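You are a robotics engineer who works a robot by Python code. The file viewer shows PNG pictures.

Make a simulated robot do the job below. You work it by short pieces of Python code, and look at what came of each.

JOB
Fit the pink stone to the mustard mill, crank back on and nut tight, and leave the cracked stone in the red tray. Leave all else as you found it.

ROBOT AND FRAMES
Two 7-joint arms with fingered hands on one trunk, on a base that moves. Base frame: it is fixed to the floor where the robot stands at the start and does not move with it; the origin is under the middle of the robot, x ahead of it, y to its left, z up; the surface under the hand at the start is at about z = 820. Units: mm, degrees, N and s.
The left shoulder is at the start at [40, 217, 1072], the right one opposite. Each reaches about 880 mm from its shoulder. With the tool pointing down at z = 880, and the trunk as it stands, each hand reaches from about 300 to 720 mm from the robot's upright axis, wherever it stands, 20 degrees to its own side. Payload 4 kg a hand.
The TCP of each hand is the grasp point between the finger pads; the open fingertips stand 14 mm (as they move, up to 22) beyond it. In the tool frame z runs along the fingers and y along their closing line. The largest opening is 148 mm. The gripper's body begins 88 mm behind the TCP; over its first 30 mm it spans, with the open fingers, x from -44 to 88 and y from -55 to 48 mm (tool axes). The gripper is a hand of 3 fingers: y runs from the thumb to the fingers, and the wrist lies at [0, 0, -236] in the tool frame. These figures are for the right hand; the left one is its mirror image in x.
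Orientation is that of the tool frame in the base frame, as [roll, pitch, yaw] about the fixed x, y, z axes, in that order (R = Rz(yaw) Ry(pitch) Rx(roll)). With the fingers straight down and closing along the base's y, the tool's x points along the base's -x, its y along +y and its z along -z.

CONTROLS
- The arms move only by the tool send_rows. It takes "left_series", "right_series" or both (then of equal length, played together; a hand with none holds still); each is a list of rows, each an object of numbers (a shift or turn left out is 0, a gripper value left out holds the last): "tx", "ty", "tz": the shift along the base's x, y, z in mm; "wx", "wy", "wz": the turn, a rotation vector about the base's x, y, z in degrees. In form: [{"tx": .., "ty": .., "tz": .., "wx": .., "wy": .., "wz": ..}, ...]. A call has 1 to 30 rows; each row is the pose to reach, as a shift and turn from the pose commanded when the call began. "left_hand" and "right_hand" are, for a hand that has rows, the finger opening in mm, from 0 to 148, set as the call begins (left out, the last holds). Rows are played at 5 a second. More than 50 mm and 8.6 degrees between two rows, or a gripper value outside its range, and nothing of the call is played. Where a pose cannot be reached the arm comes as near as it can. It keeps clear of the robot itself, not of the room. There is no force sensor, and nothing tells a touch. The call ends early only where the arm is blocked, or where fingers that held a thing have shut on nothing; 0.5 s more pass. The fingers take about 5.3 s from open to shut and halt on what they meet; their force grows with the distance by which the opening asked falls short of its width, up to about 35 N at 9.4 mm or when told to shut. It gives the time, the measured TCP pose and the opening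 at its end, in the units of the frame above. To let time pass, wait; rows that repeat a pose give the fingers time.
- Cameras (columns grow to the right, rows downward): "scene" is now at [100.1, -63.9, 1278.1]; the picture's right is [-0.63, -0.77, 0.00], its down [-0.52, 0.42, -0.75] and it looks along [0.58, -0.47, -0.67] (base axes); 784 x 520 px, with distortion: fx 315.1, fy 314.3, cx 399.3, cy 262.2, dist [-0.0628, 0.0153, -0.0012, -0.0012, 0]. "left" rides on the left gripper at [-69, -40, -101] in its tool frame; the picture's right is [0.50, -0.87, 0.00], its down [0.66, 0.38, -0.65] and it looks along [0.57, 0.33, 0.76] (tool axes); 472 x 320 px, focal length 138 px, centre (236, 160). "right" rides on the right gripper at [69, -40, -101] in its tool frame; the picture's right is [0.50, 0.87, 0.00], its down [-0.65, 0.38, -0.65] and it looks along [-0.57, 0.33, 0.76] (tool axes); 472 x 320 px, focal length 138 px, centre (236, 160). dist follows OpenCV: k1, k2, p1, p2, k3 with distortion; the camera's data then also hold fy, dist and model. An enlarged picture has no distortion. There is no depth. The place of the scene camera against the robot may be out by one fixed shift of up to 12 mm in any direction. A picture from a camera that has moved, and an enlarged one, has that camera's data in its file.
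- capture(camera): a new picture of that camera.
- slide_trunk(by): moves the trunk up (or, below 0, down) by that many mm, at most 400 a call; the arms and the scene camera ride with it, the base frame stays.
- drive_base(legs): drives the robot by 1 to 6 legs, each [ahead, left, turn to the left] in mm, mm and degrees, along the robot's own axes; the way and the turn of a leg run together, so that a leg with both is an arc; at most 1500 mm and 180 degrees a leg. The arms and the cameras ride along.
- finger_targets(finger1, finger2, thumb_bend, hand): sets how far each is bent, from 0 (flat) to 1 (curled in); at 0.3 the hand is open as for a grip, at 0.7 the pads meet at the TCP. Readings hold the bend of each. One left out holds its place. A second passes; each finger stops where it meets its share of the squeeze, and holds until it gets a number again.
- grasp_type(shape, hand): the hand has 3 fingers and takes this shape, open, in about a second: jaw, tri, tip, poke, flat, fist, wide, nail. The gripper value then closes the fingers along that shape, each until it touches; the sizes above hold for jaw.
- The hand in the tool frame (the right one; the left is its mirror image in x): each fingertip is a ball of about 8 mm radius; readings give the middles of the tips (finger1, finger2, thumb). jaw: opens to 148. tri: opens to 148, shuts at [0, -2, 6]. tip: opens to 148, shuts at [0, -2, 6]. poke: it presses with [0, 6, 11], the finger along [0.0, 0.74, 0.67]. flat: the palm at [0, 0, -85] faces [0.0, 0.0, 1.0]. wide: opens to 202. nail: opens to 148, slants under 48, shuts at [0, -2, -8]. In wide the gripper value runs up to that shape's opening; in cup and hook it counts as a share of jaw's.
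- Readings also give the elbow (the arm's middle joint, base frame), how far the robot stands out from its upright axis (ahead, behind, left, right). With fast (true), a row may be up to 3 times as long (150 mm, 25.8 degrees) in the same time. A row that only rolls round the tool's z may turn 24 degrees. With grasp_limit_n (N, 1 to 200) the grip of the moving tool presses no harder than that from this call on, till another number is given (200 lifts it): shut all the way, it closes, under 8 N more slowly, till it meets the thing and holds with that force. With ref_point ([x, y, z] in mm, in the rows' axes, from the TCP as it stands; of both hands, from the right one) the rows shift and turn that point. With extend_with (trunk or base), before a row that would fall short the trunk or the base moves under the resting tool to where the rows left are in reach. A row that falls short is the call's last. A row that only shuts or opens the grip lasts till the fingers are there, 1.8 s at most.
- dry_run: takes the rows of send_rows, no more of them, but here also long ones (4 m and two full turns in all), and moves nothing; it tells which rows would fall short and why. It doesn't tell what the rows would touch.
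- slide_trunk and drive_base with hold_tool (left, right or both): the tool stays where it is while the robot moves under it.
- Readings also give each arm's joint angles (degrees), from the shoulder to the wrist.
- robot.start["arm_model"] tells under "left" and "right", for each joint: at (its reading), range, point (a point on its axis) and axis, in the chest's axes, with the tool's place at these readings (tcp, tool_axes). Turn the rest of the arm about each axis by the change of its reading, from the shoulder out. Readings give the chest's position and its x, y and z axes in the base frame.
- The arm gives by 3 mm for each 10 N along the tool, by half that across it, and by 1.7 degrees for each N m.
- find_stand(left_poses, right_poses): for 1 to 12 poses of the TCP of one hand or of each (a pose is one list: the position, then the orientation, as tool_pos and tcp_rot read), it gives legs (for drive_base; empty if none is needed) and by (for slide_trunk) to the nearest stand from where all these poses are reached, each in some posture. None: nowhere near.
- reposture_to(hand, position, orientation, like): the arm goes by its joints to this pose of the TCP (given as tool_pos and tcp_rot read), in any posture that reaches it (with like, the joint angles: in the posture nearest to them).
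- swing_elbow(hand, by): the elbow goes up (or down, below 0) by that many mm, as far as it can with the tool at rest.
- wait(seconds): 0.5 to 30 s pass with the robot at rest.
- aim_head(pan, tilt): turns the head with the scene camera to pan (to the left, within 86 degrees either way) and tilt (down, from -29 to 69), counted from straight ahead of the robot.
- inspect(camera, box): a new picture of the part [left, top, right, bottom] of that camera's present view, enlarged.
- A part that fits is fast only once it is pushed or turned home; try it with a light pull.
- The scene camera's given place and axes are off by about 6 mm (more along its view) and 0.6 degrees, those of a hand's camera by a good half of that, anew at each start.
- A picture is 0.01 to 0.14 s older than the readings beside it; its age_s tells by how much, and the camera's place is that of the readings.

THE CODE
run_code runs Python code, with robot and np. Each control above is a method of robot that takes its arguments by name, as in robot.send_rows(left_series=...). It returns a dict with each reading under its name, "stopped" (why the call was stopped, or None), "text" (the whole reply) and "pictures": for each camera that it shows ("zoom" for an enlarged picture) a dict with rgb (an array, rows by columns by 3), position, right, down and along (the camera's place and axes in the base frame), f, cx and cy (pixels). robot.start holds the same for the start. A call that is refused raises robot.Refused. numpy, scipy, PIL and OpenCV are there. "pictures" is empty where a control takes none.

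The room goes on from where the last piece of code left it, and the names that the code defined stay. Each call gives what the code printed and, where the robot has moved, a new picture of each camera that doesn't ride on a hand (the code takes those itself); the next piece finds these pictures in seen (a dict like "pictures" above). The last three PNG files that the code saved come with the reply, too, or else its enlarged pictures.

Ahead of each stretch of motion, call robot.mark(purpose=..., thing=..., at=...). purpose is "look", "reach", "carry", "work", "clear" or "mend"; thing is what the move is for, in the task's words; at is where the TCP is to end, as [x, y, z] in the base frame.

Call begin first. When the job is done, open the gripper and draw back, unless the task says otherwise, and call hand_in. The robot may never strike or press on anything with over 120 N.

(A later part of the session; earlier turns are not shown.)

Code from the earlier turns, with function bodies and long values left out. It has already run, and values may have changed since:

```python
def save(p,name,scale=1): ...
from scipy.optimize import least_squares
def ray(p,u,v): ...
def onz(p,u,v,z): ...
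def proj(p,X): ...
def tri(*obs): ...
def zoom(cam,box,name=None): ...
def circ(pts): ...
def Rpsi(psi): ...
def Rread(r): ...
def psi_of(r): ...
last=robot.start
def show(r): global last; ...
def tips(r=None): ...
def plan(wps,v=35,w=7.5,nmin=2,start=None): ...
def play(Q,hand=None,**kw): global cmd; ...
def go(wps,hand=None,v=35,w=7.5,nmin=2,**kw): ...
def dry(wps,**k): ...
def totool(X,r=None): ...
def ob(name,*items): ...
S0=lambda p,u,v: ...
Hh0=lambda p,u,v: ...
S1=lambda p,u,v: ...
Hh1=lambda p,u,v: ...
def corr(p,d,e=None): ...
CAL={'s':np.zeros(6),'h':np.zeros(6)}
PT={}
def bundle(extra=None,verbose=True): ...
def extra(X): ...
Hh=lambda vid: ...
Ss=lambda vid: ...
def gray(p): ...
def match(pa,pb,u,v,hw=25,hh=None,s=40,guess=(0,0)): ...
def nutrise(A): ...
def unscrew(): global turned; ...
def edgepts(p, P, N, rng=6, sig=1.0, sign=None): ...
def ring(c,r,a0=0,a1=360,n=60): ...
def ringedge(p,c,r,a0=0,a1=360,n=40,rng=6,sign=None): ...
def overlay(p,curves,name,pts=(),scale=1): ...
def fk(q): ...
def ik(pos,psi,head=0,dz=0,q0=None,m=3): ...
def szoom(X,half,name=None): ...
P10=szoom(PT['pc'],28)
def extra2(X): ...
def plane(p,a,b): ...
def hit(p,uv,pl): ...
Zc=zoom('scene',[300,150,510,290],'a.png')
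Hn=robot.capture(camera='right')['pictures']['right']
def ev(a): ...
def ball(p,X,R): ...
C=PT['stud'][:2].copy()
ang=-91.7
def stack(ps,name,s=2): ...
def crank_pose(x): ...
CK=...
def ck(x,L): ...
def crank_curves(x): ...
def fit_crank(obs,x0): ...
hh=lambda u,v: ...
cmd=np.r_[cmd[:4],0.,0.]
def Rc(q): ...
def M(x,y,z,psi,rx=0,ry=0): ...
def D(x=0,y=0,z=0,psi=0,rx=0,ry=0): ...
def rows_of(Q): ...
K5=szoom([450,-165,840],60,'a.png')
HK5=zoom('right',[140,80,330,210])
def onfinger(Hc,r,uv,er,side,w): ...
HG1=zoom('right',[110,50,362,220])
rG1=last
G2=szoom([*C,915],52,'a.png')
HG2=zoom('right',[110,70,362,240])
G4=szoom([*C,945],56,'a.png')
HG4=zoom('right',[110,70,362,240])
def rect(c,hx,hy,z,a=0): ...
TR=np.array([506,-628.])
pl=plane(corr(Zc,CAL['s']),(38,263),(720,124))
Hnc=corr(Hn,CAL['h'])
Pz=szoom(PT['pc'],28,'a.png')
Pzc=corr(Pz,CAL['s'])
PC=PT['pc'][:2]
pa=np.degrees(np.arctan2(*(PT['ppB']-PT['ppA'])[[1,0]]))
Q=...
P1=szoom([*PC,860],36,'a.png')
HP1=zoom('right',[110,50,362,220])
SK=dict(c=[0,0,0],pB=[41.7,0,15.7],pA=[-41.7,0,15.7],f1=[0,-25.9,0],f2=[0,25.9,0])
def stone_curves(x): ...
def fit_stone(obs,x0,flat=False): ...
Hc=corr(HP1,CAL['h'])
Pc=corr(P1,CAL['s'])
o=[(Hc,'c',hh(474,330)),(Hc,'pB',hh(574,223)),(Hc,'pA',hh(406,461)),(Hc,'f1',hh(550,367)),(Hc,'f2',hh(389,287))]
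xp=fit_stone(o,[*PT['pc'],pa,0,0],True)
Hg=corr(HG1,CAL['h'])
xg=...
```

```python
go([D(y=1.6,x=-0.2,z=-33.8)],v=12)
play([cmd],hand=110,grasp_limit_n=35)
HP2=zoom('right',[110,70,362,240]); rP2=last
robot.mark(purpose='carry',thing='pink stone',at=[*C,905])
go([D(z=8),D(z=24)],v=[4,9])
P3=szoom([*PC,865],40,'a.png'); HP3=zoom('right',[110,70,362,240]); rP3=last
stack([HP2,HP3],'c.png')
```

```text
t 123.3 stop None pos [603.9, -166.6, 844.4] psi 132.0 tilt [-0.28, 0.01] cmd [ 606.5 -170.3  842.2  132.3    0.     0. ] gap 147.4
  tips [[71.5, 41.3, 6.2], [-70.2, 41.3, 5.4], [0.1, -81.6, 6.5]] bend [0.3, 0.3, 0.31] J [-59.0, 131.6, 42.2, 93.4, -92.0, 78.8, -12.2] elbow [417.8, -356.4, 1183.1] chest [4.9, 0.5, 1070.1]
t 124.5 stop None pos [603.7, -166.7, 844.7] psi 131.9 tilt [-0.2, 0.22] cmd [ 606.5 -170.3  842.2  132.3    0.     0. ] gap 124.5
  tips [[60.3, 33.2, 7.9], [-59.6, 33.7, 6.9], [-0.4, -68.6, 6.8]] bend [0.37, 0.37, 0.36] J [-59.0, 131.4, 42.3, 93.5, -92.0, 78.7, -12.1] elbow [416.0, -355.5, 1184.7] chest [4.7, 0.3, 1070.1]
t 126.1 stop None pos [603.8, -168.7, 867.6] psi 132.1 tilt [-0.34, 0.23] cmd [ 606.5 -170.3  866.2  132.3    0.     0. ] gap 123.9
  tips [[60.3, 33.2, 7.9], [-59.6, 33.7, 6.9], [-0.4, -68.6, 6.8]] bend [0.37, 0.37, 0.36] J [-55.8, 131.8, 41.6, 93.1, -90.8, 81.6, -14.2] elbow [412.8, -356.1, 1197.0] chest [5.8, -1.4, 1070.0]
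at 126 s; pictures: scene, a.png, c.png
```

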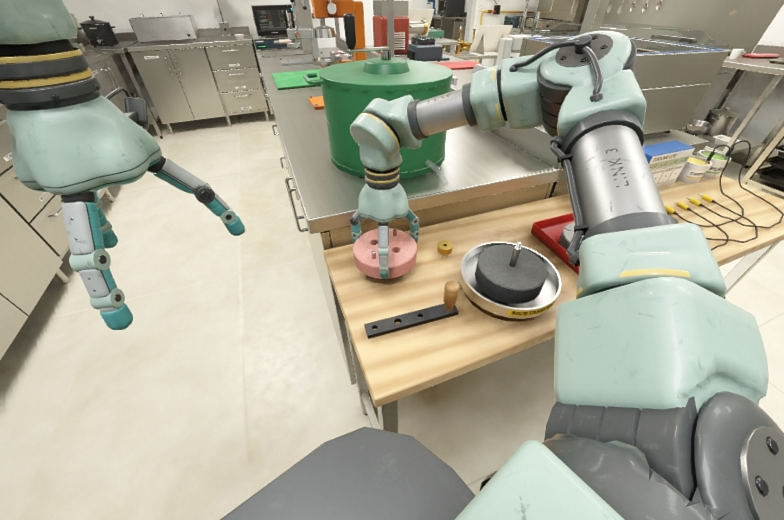

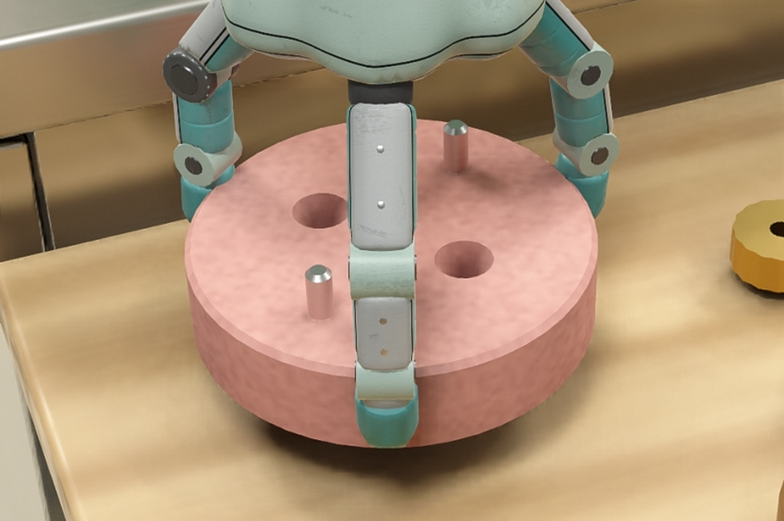

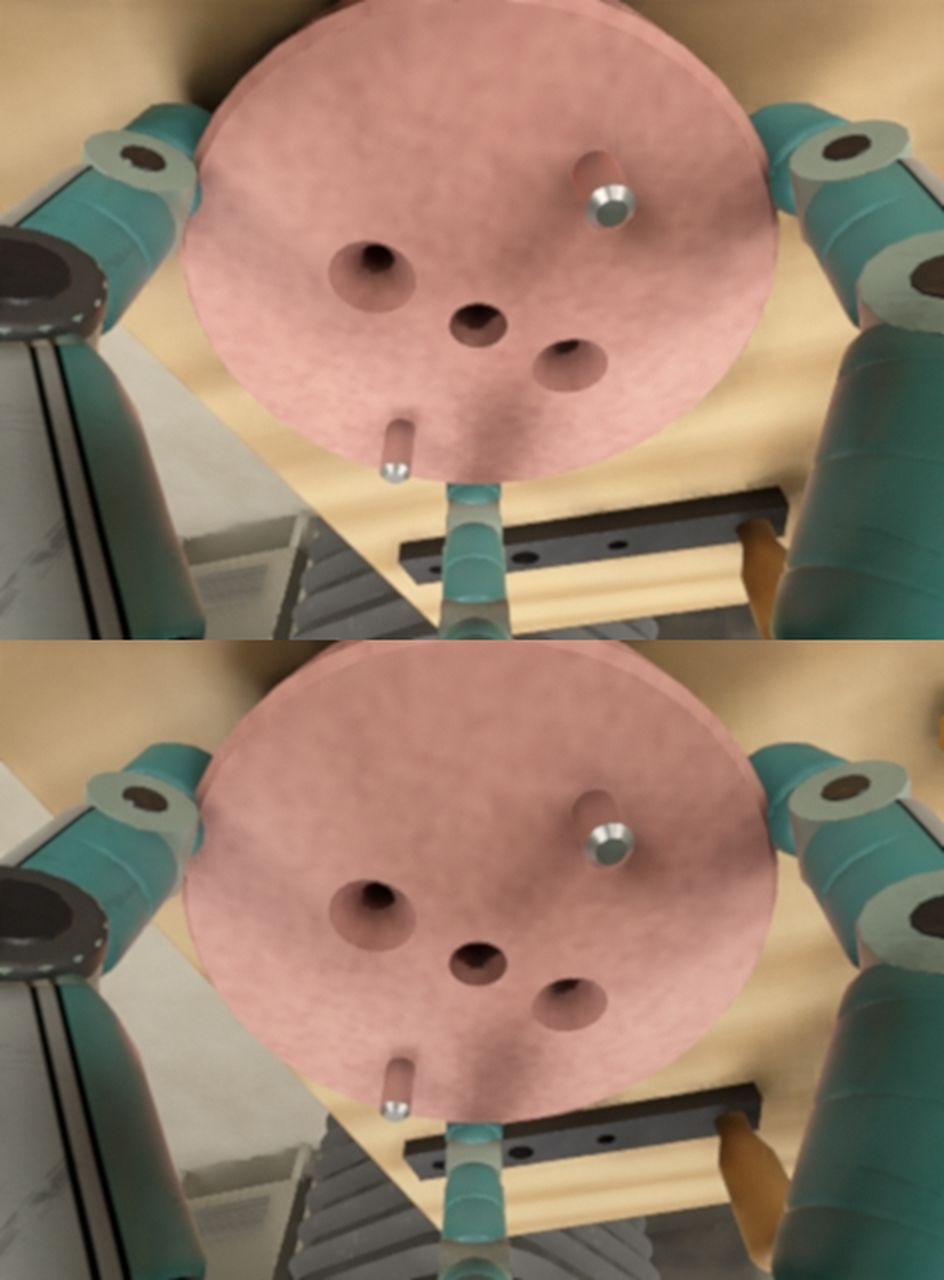

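```python
OFF=np.array([-1.8,3.3,1.4,-0.2,0,0])
go([M(600,-176,935,128),M(560,-245,974,114),M(485,-350,978,93),M(*C,970,88.3),M(*C,962,88.3)],v=[22,26,26,18,6])
P4=szoom([*C,945],44,'a.png'); HP4=zoom('right',[110,70,362,240]); rP4=last; save(HP4,'b.png',2)
```

```text
t 130.0 stop None pos [467.2, -376.0, 963.1] psi 88.4 tilt [-0.1, 0.1] cmd [ 467.7 -379.4  960.6   88.5    0.     0. ] gap 123.9
  tips [[60.6, 33.0, 7.6], [-59.6, 33.7, 6.9], [-0.4, -68.6, 6.8]] bend [0.37, 0.38, 0.36] J [27.0, 97.1, -7.7, 112.0, -125.8, 133.3, -6.0] elbow [243.0, -528.0, 1120.9] chest [4.5, -1.7, 1070.5]
at 130 s; pictures: scene, a.png, b.png
```

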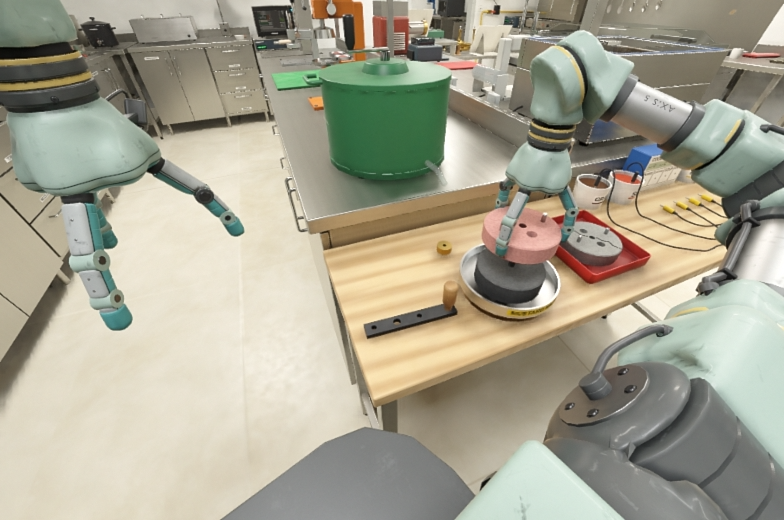

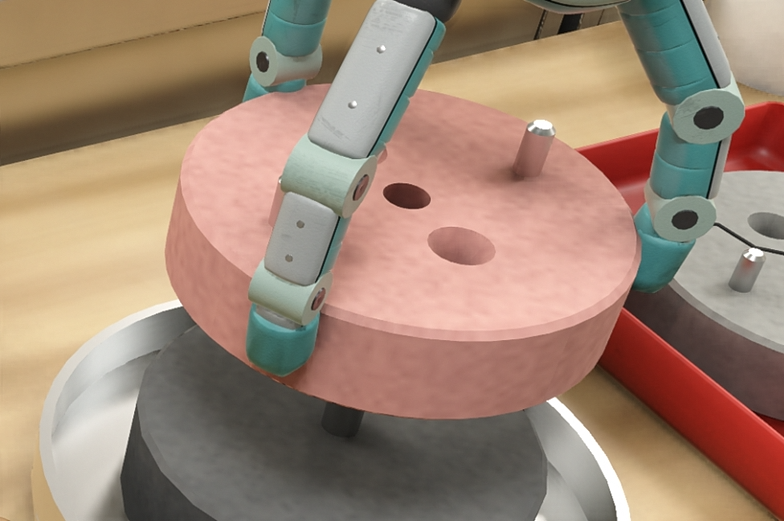

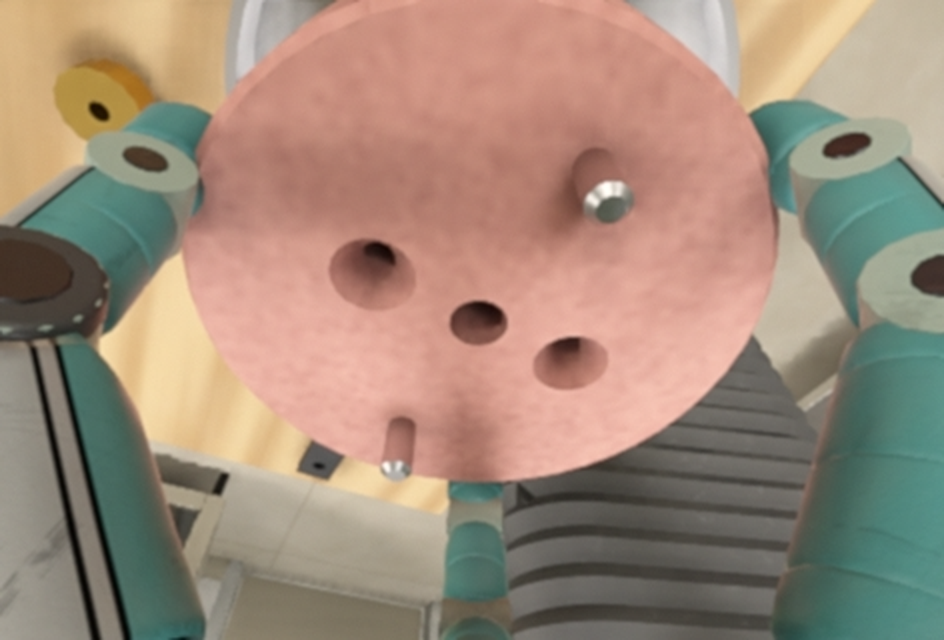

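```python
Hc=corr(HP4,CAL['h']); Pc=corr(P4,CAL['s'])
oh=[(Hc,'c',hh(478.5,322.5)),(Hc,'pB',hh(610,208)),(Hc,'pA',hh(395,473)),(Hc,'f1',hh(570.5,363)),(Hc,'f2',hh(372,274))]
os_=[(Pc,'c',(407,195.5)),(Pc,'pB',(541.5,124.5)),(Pc,'f1',(461.5,246))]
x=fit_stone(oh+os_,[*C,970,ang,0,0]); print(x,'bottom',ck(x,[0,0,-30]))
x1=fit_stone(oh,[*C,970,ang,0,0]); print(x1)
overlay(Pc,stone_curves(x)+[ck(x,ring([0,0,-30],65)),ring([*C,883],6),ring([*C,862],95)],'a.png')
overlay(Hc,stone_curves(x)+[ring([*C,862],95),[PT['nutT']]],'b.png',scale=2)
# grey stone on the spindle
Hg=corr(HG2,CAL['h']); Gc=corr(G2,CAL['s'])
xg=fit_stone([(Hg,'pB',hh(617,209)),(Hg,'pA',hh(395,476)),(Hg,'f1',hh(572,364)),(Hg,'f2',hh(374,273)),(Gc,'pB',(492,211)),(Gc,'f1',(427,309))],[*C,913,ang,0,0]); print(xg,ck(xg,[0,0,-30]))
Hg=corr(HG4,CAL['h']); Gc=corr(G4,CAL['s'])
xg=fit_stone([(Hg,'c',hh(481,322)),(Hg,'pB',hh(617,208)),(Hg,'pA',hh(395,473)),(Hg,'f1',hh(572,363)),(Hg,'f2',hh(375,272)),(Gc,'pB',(520,121)),(Gc,'f1',(456,215)),(Gc,'c',(412.5,177))],[*C,983,ang,0,0]); print(xg,ck(xg,[0,0,-30]))
```

```text
res [ 0.6 -0.7  0.7 -0.4  1.1 -0.3  0.3  0.   1.4  0.4 -2.1 -0.8 -0.5 -0.4
 -2.  -1.5 -0.1 -0. ] sd [0.11, 0.11, 0.13, 0.17, 0.24, 0.38]
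[ 467.5 -374.8  970.4  -91.3   -0.3   -0.1] bottom [ 467.5 -375.   940.4]
res [-0.2 -0.5  0.1 -0.1  0.  -0.1  0.   0.3  0.1  0.4 -0.2 -0. ] sd [0.22, 0.35, 0.47, 0.26, 0.47, 0.43]
[ 467.8 -375.   970.8  -91.2   -0.6   -0.1]
res [ 0.6 -1.   0.6 -1.2  0.5  0.6  0.9  1.3 -0.4 -1.  -3.3 -1.2  0.1  0.1] sd [0.14, 0.14, 0.18, 0.18, 0.27, 0.41]
[ 466.8 -375.8  913.1  -92.2    0.2    0.4] [ 467.  -375.7  883.1]
res [ 0.4 -0.6 -0.1 -0.6  1.2 -0.8 -0.3  0.4  2.1  0.8  0.4 -0.3 -2.6 -1.2
 -2.  -2.1  0.1 -0. ] sd [0.12, 0.12, 0.15, 0.18, 0.26, 0.39]
[ 467.4 -375.5  983.9  -92.4    0.3   -0.1] [ 467.4 -375.4  953.9]
at 130 s; pictures: a.png, b.png
```

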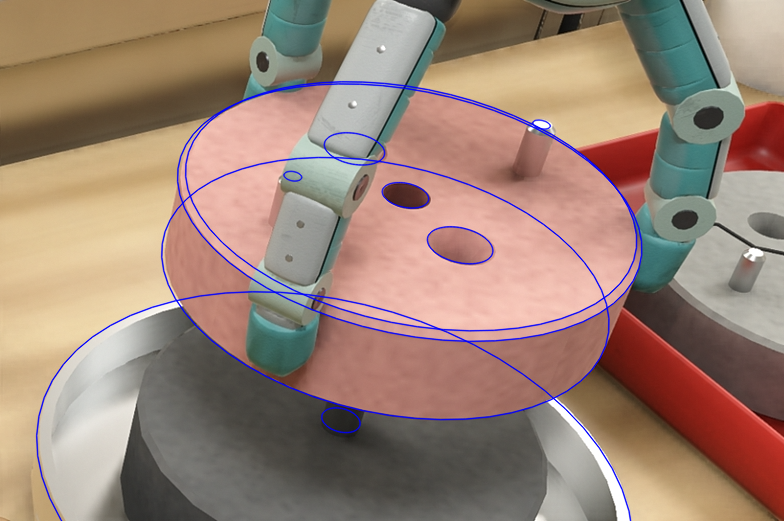

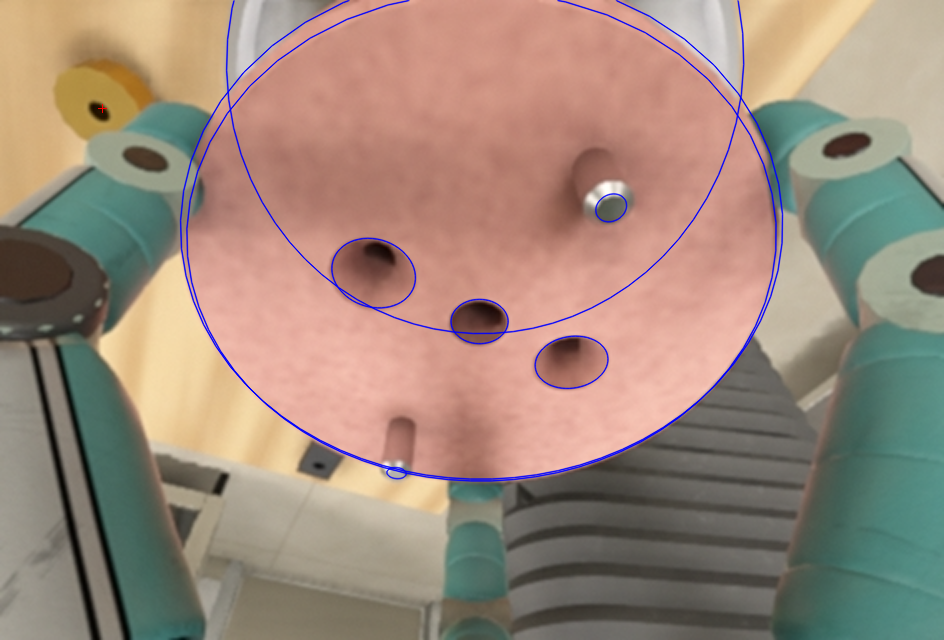

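```python
robot.mark(purpose='carry',thing='pink stone',at=[*C,905])
go([D(x=-1.0,y=-0.9,z=-4),D(x=-1.0,y=-0.9,z=-26)],v=[3,3.5])
P5=szoom([*C,935],44); HP5=zoom('right',[110,70,362,240]); rP5=last; save(HP5,'b.png',2)
xe=x.copy(); xe[:3]=[*C,970.4-26]
overlay(corr(P5,CAL['s']),stone_curves(xe),'a.png')
```

```text
t 133.2 stop None pos [465.7, -377.3, 936.4] psi 88.4 tilt [-0.1, 0.1] cmd [ 466.7 -380.3  934.6   88.5    0.     0. ] gap 124.1
  tips [[60.3, 34.2, 7.0], [-59.6, 33.7, 6.9], [-0.4, -68.6, 6.8]] bend [0.37, 0.37, 0.36] J [36.0, 98.3, -22.2, 114.0, -121.5, 124.1, -0.9] elbow [233.3, -532.9, 1123.8] chest [4.5, -1.5, 1070.5]
at 133 s; pictures: scene, b.png, a.png
```

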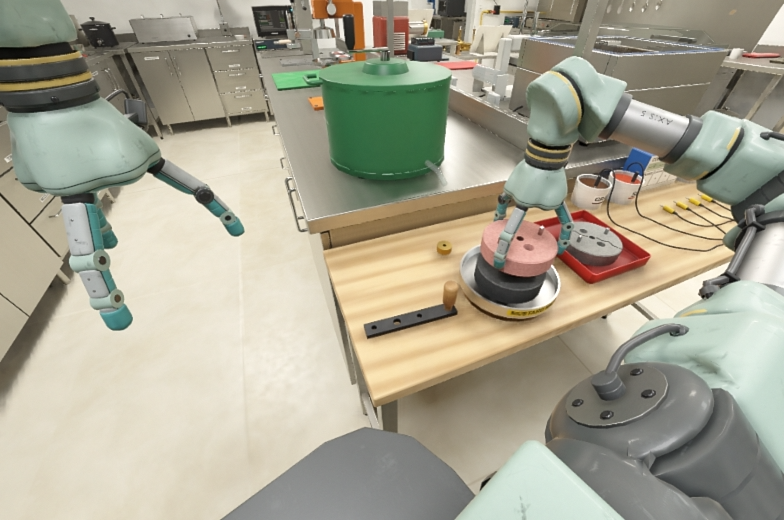

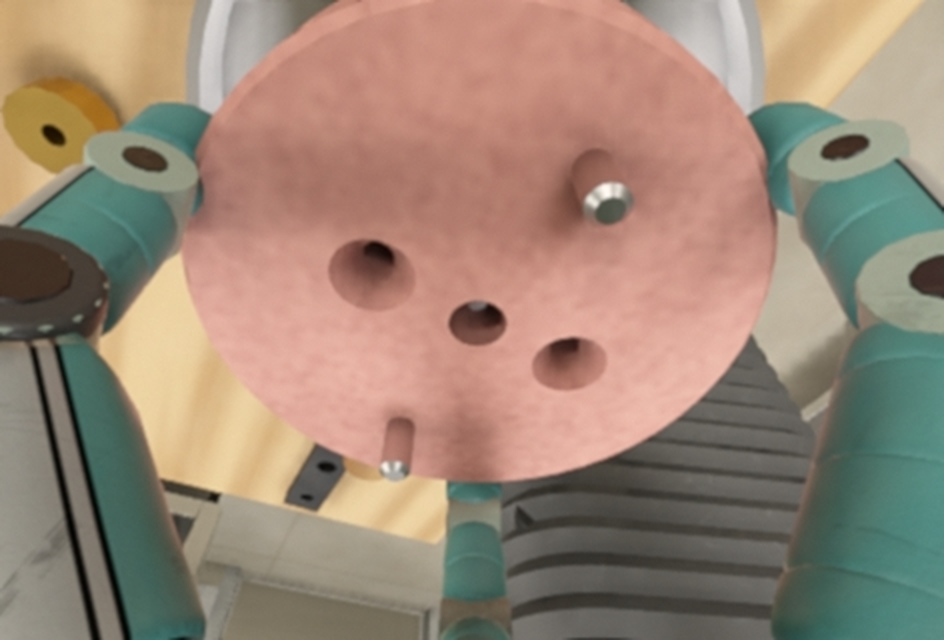

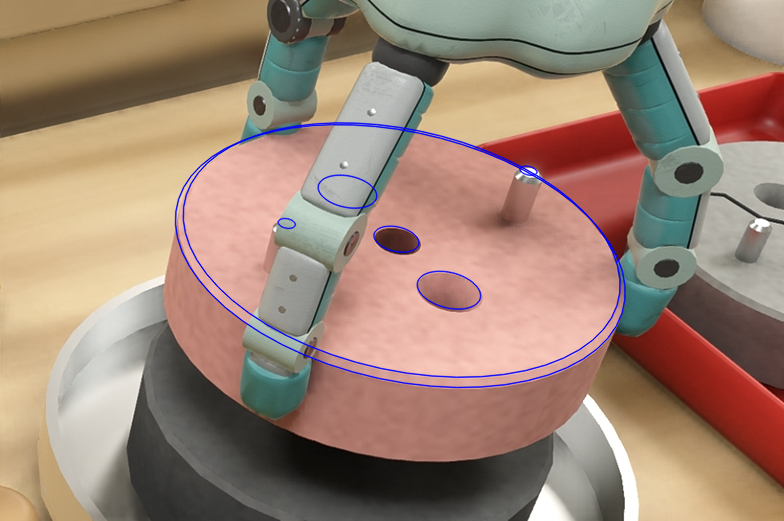

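```python
go([D(x=0.3,y=0.4,z=-24),D(x=0.3,y=0.4,z=-34.5)],v=[7,3])
P6=szoom([*C,915],44); HP6=zoom('right',[110,70,362,240]); rP6=last; save(HP6,'b.png',2)
xe=x.copy(); xe[:3]=[*C,913]; xe[4:]=0
overlay(corr(P6,CAL['s']),stone_curves(xe),'a.png')
K7=szoom([450,-175,850],60); K7c=corr(K7,CAL['s']); save(K7,'c.png')
```

```text
t 135.1 stop None pos [465.4, -377.8, 904.5] psi 88.3 tilt [0.1, 0.1] cmd [ 467.  -379.9  900.1   88.5    0.     0. ] gap 123.5
  tips [[60.3, 34.2, 7.0], [-60.0, 33.8, 6.7], [-0.4, -68.6, 6.8]] bend [0.37, 0.37, 0.37] J [38.5, 99.2, -31.3, 115.2, -118.1, 114.2, 4.2] elbow [228.6, -535.1, 1119.9] chest [4.9, -1.1, 1069.8]
at 135 s; pictures: scene, b.png, a.png, c.png
```

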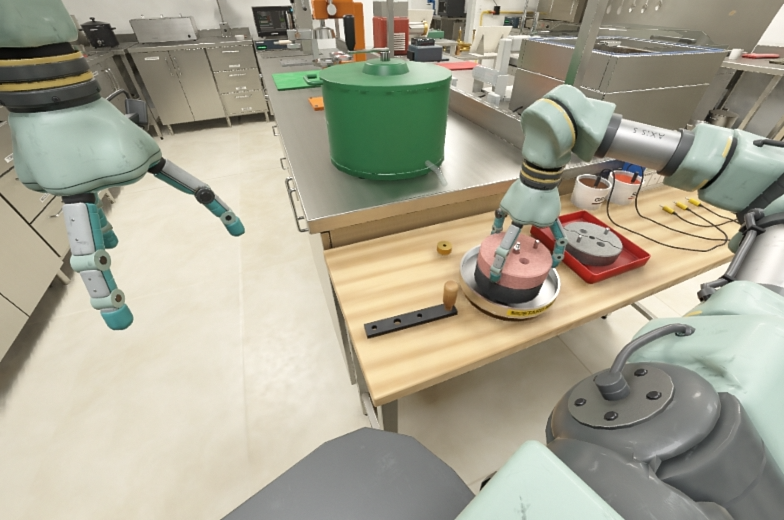

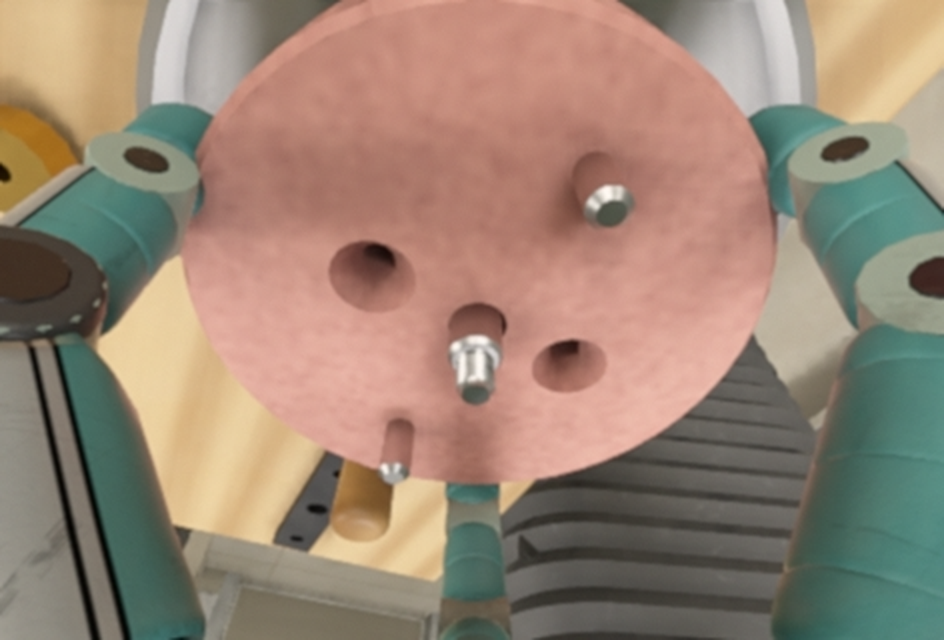

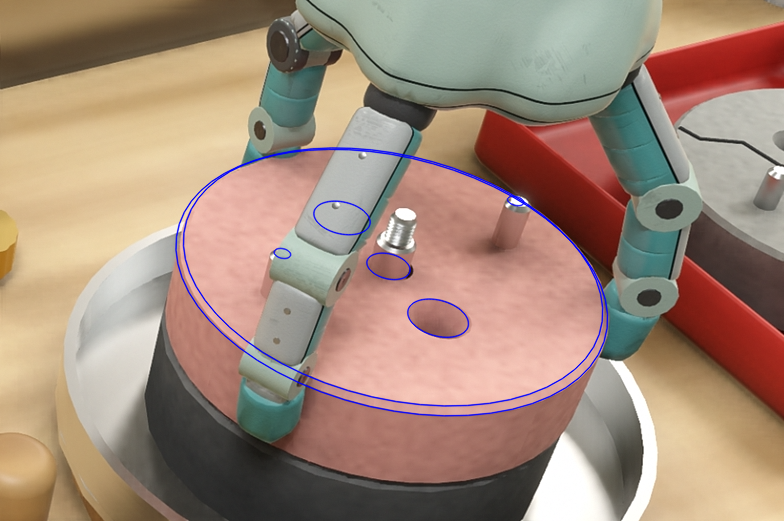

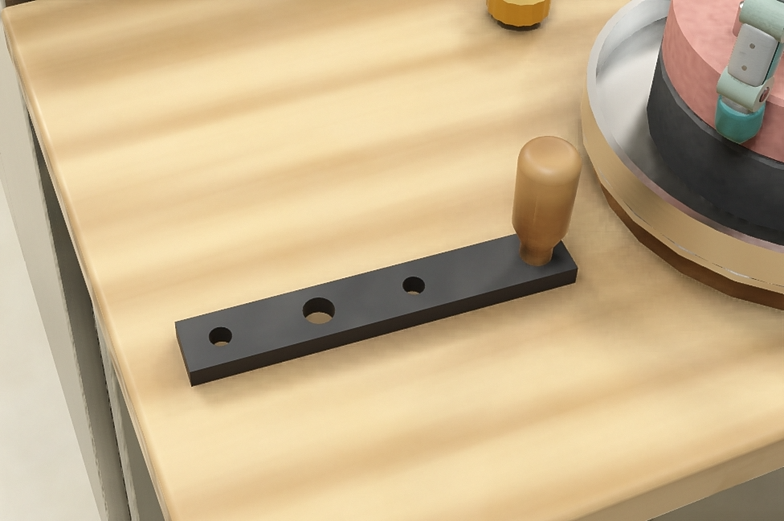

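```python
K5c=corr(K5,CAL['s']); H5c=corr(HK5,CAL['h'])
x5=fit_crank([(K5c,'h1',(242,311)),(K5c,'h0',(340.5,284)),(K5c,'h2',(436,258)),(K5c,'c1',(197,297)),(K5c,'c2',(212,347)),(K5c,'e2',(601,238)),(H5c,'h0',hh(333,477)),(H5c,'h1',hh(288,543)),(H5c,'h2',hh(390,394)),(H5c,'c1',hh(242,552)),(H5c,'c2',hh(309,573)),(H5c,'e2',hh(579,215))],[450,-140,833,-93,0,0]); print(x5,ck(x5,CK['knob']))
hs=[onz(K7c,*uv,x5[2]) for uv in [(220.5,336),(319,310),(413.5,285.5)]]; print(hs)
ka=np.degrees(np.arctan2(*(hs[2]-hs[0])[[1,0]])); KT=hs[1][:2]+97.2*ev(ka); print(ka,KT)
robot.mark(purpose='clear',thing='pink stone',at=[*C,958])
play([D(z=0.5),D(z=1.2),D(z=2),D(z=2.5)],hand=141)
OFF=np.array([-2.2,2.9,1.9,-0.1,0,0])
go([M(465.5,-377,938,88.3)],v=16)
HP7=zoom('right',[110,50,362,220]); rP7=last; save(HP7,'c.png',2)
robot.mark(purpose='reach',thing='crank',at=[*KT,874])
go([M(464,-366,962,88.3),M(453,-280,962,88.3),M(*KT,935,88.3),M(*KT,873.5,88.3)],hand=46,v=[12,13,12,13])
K8=szoom([450,-175,850],60,'a.png'); HK8=zoom('right',[140,80,330,210]); rK8=last; save(HK8,'b.png',2)
```

```text
res [-1.2 -0.1 -1.  -0.5 -1.1 -0.9 -1.1 -0.3 -1.  -0.2 -0.5 -1.2  0.8 -0.2
  1.4 -0.6  0.5 -0.8 -0.7  0.2  0.5  0.2  1.3 -0.6] sd [0.16, 0.19, 0.23, 0.13, 0.22, 1.45]
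[ 450.  -142.   833.   -91.4   -1.6    0.1] [ 447.5 -237.5  896.6]
[array([ 449.7, -101. ,  833. ]), array([ 448.8, -142.6,  833. ]), array([ 447.6, -183.8,  833. ])]
-91.43706699014034 [ 446.4 -239.7]
t 138.1 stop None pos [466.3, -377.0, 903.5] psi 88.4 tilt [0.1, -0.0] cmd [ 467.  -379.9  902.6   88.5    0.     0. ] gap 141.2
  tips [[66.8, 39.2, 6.0], [-68.7, 39.4, 7.0], [-0.1, -78.6, 5.5]] bend [0.32, 0.32, 0.32] J [38.1, 98.8, -30.9, 115.2, -118.7, 114.7, 4.1] elbow [231.9, -533.8, 1118.3] chest [4.7, -1.2, 1069.7]
t 139.4 stop None pos [466.1, -376.8, 937.2] psi 88.3 tilt [-0.0, 0.0] cmd [ 467.7 -379.9  936.1   88.4    0.     0. ] gap 141.2
  tips [[66.8, 39.2, 6.0], [-68.7, 39.4, 7.0], [-0.1, -78.6, 5.5]] bend [0.32, 0.32, 0.32] J [34.9, 98.1, -20.9, 113.5, -121.8, 124.5, -1.3] elbow [237.0, -533.4, 1121.1] chest [4.7, -1.2, 1069.7]
t 143.9 stop None pos [446.4, -239.1, 873.3] psi 88.4 tilt [-0.0, 0.0] cmd [ 448.6 -242.6  871.6   88.4    0.     0. ] gap 46.5
  tips [[27.0, 14.2, 6.3], [-26.4, 15.1, 7.3], [-0.6, -30.8, 5.9]] bend [0.58, 0.58, 0.57] J [-32.9, 107.9, 30.9, 129.7, -108.5, 93.2, 41.9] elbow [315.7, -478.4, 1162.4] chest [4.9, -0.8, 1070.1]
at 144 s; pictures: scene, c.png, a.png, b.png
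```

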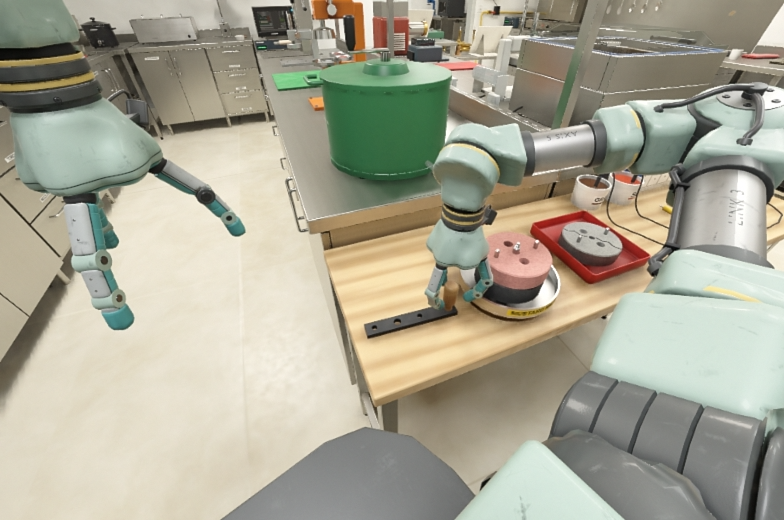

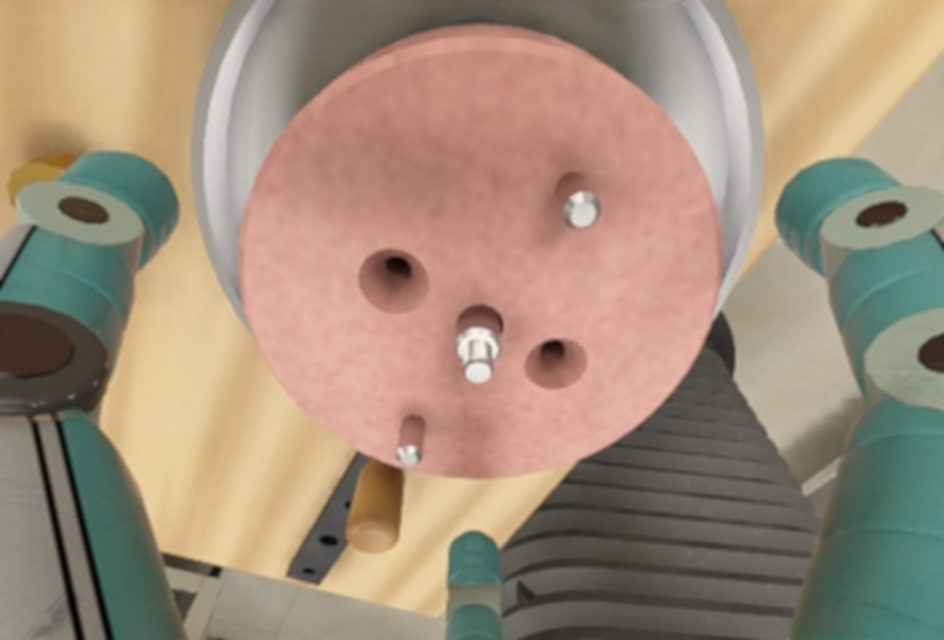

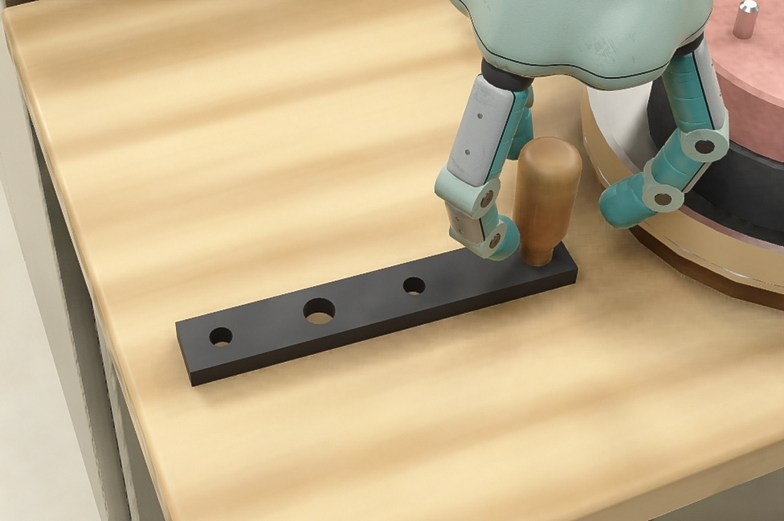

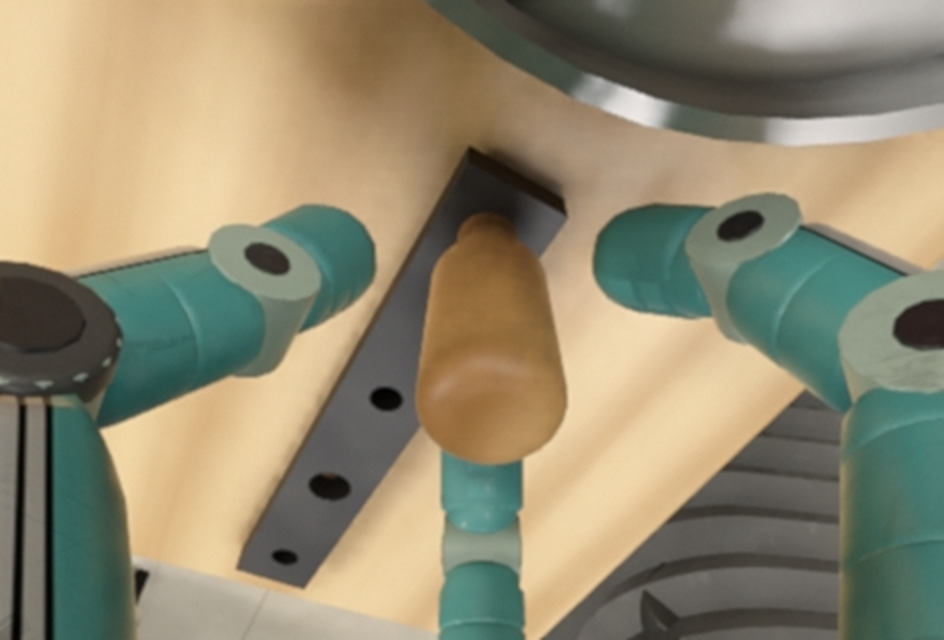

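```python
P8=szoom([*C,920],26,'c.png')
play([D(x=0.4,y=-0.9)],hand=8,grasp_limit_n=35)
HK9=zoom('right',[140,80,330,210])
robot.mark(purpose='carry',thing='crank',at=[463.5,-473.3,963])
OFF=np.array([-2.1,2.6,1.4,-0.2,0,0])
go([D(z=10,rx=3.8),D(z=70,rx=3.8),M(448,-258,998,88.7,3.8),M(457,-390,1006,89.2,3.8),M(463.6,-473.3,1001,89.4,3.8),M(463.6,-473.3,990,89.4,3.8)],v=[6,22,24,28,22,5])
K10=szoom([464,-415,940],46,'a.png'); HK10=zoom('right',[140,80,330,210]); rK10=last; save(HK10,'b.png',2)
```

```text
t 145.7 stop None pos [449.7, -240.8, 872.2] psi 88.4 tilt [0.0, 0.1] cmd [ 449.  -243.5  871.6   88.4    0.     0. ] gap 19.9
  tips [[14.5, 7.5, 5.6], [-15.1, 9.2, 5.7], [-1.0, -16.3, 4.9]] bend [0.66, 0.65, 0.65] J [-32.6, 107.7, 30.8, 129.5, -108.6, 93.4, 41.6] elbow [315.0, -483.0, 1164.3] chest [5.1, -0.9, 1070.1]
t 151.0 stop None pos [465.4, -471.9, 991.0] psi 89.3 tilt [-0.15, 3.8] cmd [ 465.7 -475.9  988.6   89.6    3.8    0. ] gap 20.9
  tips [[13.8, 9.1, 4.7], [-15.1, 9.2, 5.7], [-0.2, -15.7, 3.5]] bend [0.66, 0.65, 0.65] J [43.5, 105.4, -28.3, 94.7, -120.9, 130.5, -28.5] elbow [197.5, -536.8, 1151.0] chest [5.0, -2.1, 1071.1]
at 151 s; pictures: scene, c.png, a.png, b.png
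```

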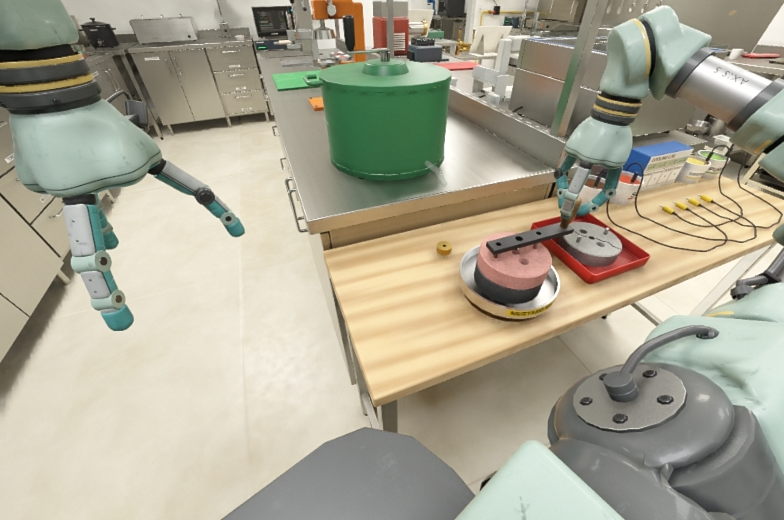

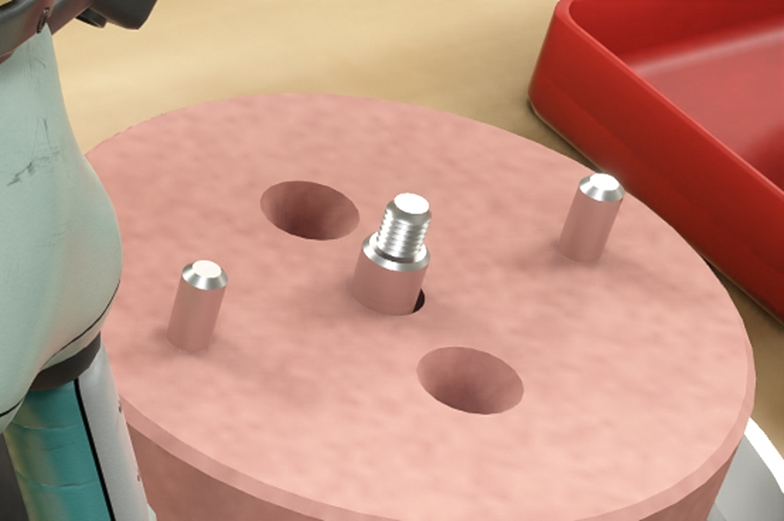

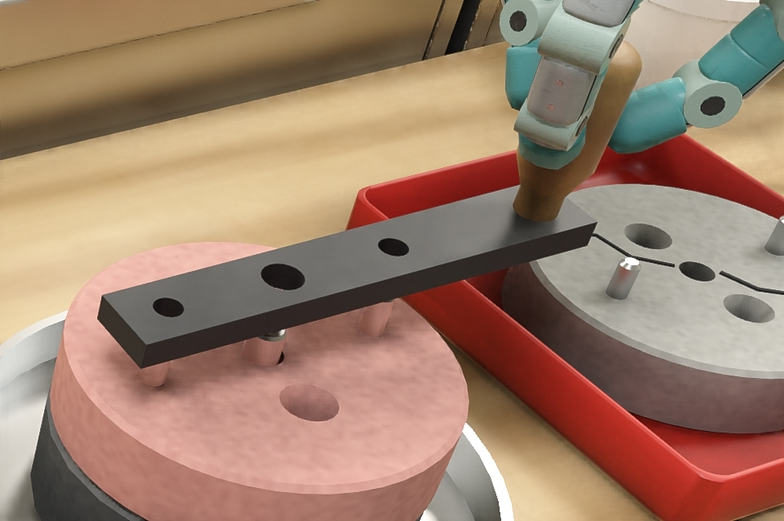

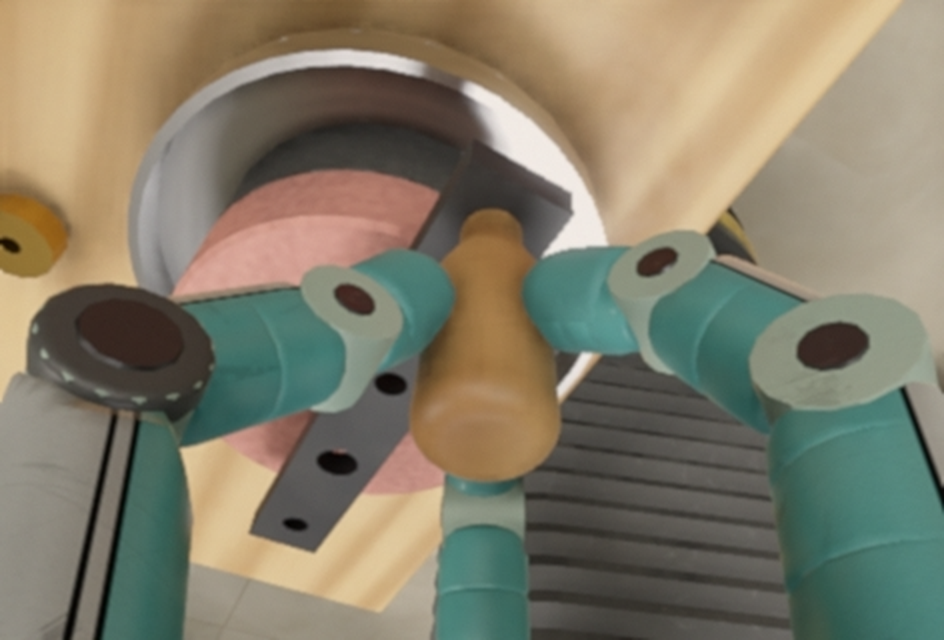

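```python
P8c=corr(P8,CAL['s'])
st=onz(P8c,412,203,PT['stud'][2]); dlt=PT['stud']-st; print('stud seen',st,dlt)
PA=onz(P8c,207,268,928.8)+dlt; PB=onz(P8c,604,180,928.8)+dlt; PF=onz(P8c,470,380,913)+dlt; PF2=onz(P8c,310,210,913)+dlt
pang=np.degrees(np.arctan2(*(PB-PA)[[1,0]])); print(PA,PB,PF,PF2,pang)
H7c=corr(HP7,CAL['h']); st=onz(H7c,*hh(478,371),PT['stud'][2]); d2=PT['stud']-st; print(d2,onz(H7c,*hh(583,216),928.8)+d2,onz(H7c,*hh(408,458),928.8)+d2)
def reg_scene(p,obs):
    q=corr(p,CAL['s']); d=np.mean([np.array(uv)-proj(q,X)[0] for X,uv in obs],0); q['cx']=q['cx']+d[0]; q['cy']=q['cy']+d[1]; print('scene shift',d); return q
Kc=reg_scene(K10,[(PF,(309,403))]); Hc=corr(HK10,CAL['h'])
oc=lambda Kc,Hc:[(Kc,'h1',(168,307)),(Kc,'h0',(283,276.5)),(Kc,'h2',(393.5,247)),(Kc,'c1',(103,296)),(Kc,'c2',(146,345)),(Kc,'e2',(597,223)),(Hc,'h0',hh(337,462)),(Hc,'h1',hh(295,524)),(Hc,'h2',hh(391,384)),(Hc,'c1',hh(250,532)),(Hc,'c2',hh(315,552)),(Hc,'e2',hh(572,211))]
xk=fit_crank(oc(Kc,Hc),[*C,948,ang,0,0]); print(xk)
print(ck(xk,[[-41.8,0,-10],[0,0,-10],[41.8,0,-10]]))
CP=(PA+PB)/2
overlay(Kc,crank_curves(xk)+[ring([*CP[:2],911],65),ring([*PA[:2],913],4),ring([*PB[:2],913],4)],'a.png')
overlay(Hc,crank_curves(xk)+[ring([*CP[:2],911],65),ring([*CP[:2],883],65),ring([*C,862],95),[PT['nutT']]],'b.png',scale=2)
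```

```text
stud seen [ 465.8 -376.1  933.7] [ 0.2 -0.   0. ]
[ 467.1 -335.2  928.8] [ 464.9 -418.9  928.8] [ 439.8 -375.9  913. ] [ 491.4 -377.6  913. ] -91.48791126966431
[-1.6 -0.2  0. ] [ 464.  -418.2  928.8] [ 467.3 -334.9  928.8]
scene shift [0.2 1.4]
res [-0.7  0.  -1.2 -0.2 -1.3 -0.3 -0.8 -1.2 -0.  -0.6 -1.1 -1.3  0.9 -0.3
  1.4 -0.6  0.3 -1.1 -0.   0.6  1.2  0.1  1.6  0.1] sd [0.16, 0.17, 0.18, 0.13, 0.18, 1.23]
[ 465.6 -374.   945.8  -90.1   -2.1    1.4]
[[ 465.9 -332.6  934.2]
 [ 465.9 -374.4  935.8]
 [ 465.8 -416.2  937.3]]
at 151 s; pictures: a.png, b.png
```

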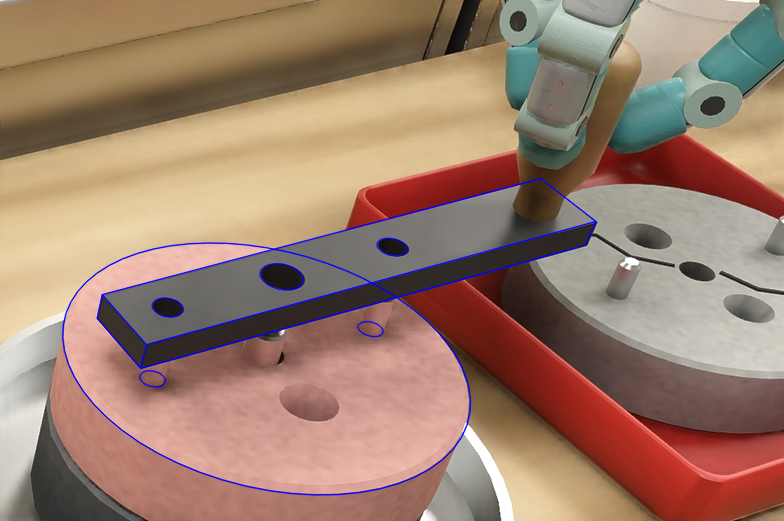

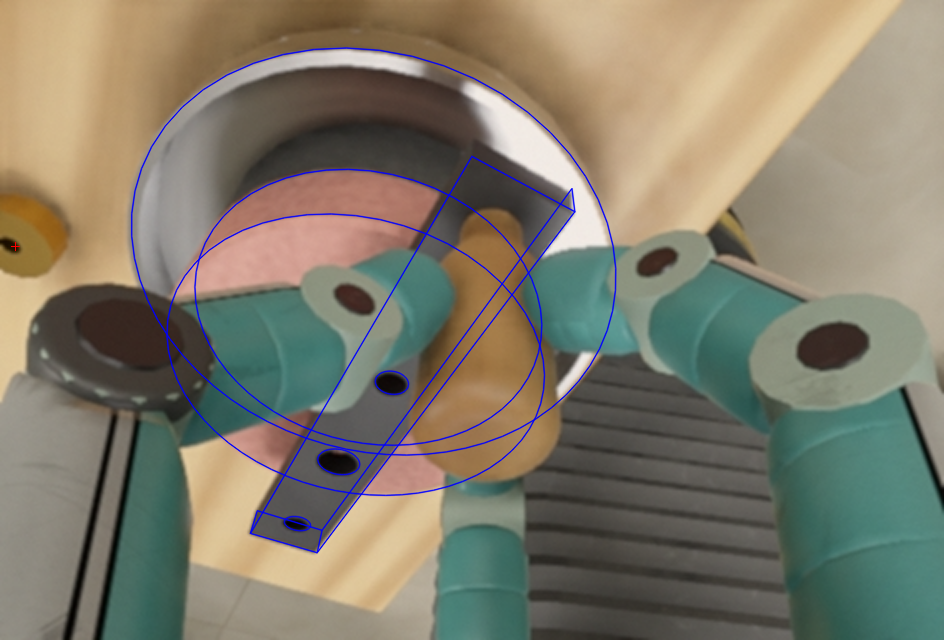

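```python
def cmd_for(xnow,xgoal):
    p0,Ra=crank_pose(xnow); p1,Rb=crank_pose(xgoal); dR=Rb*Ra.inv()
    t=np.array(last['right_tool_pos']); dt=p1+dR.apply(t-p0)-t
    Rn=dR*Rc(cmd)
    s=least_squares(lambda a:(Rc([0,0,0,*a])*Rn.inv()).as_rotvec(degrees=True),cmd[3:])
    return np.r_[cmd[:3]+dt,s.x]
goal=np.array([465.9,-376.6,940.6,-91.7,0,0.5])
q=cmd_for(xk,goal); print(q-cmd)
q1=q.copy(); q1[2]+=5
go([q1,q],v=[2.5,2.5])
K11=szoom([464,-415,940],46,'a.png'); HK11=zoom('right',[140,80,330,210]); rK11=last; save(HK11,'b.png',2)
```

```text
[-1.9 -4.2 -8.8 -1.7  2.1  0.7]
t 153.0 stop None pos [462.3, -476.0, 982.4] psi 87.7 tilt [-0.75, 6.12] cmd [ 463.8 -480.1  979.8   87.9    5.9    0.7] gap 20.9
  tips [[13.9, 8.1, 5.3], [-15.1, 9.2, 5.7], [-0.2, -15.7, 3.5]] bend [0.66, 0.65, 0.65] J [46.3, 105.6, -32.8, 93.1, -118.2, 128.8, -28.1] elbow [194.2, -540.4, 1151.2] chest [5.0, -2.1, 1071.1]
at 153 s; pictures: scene, a.png, b.png
```

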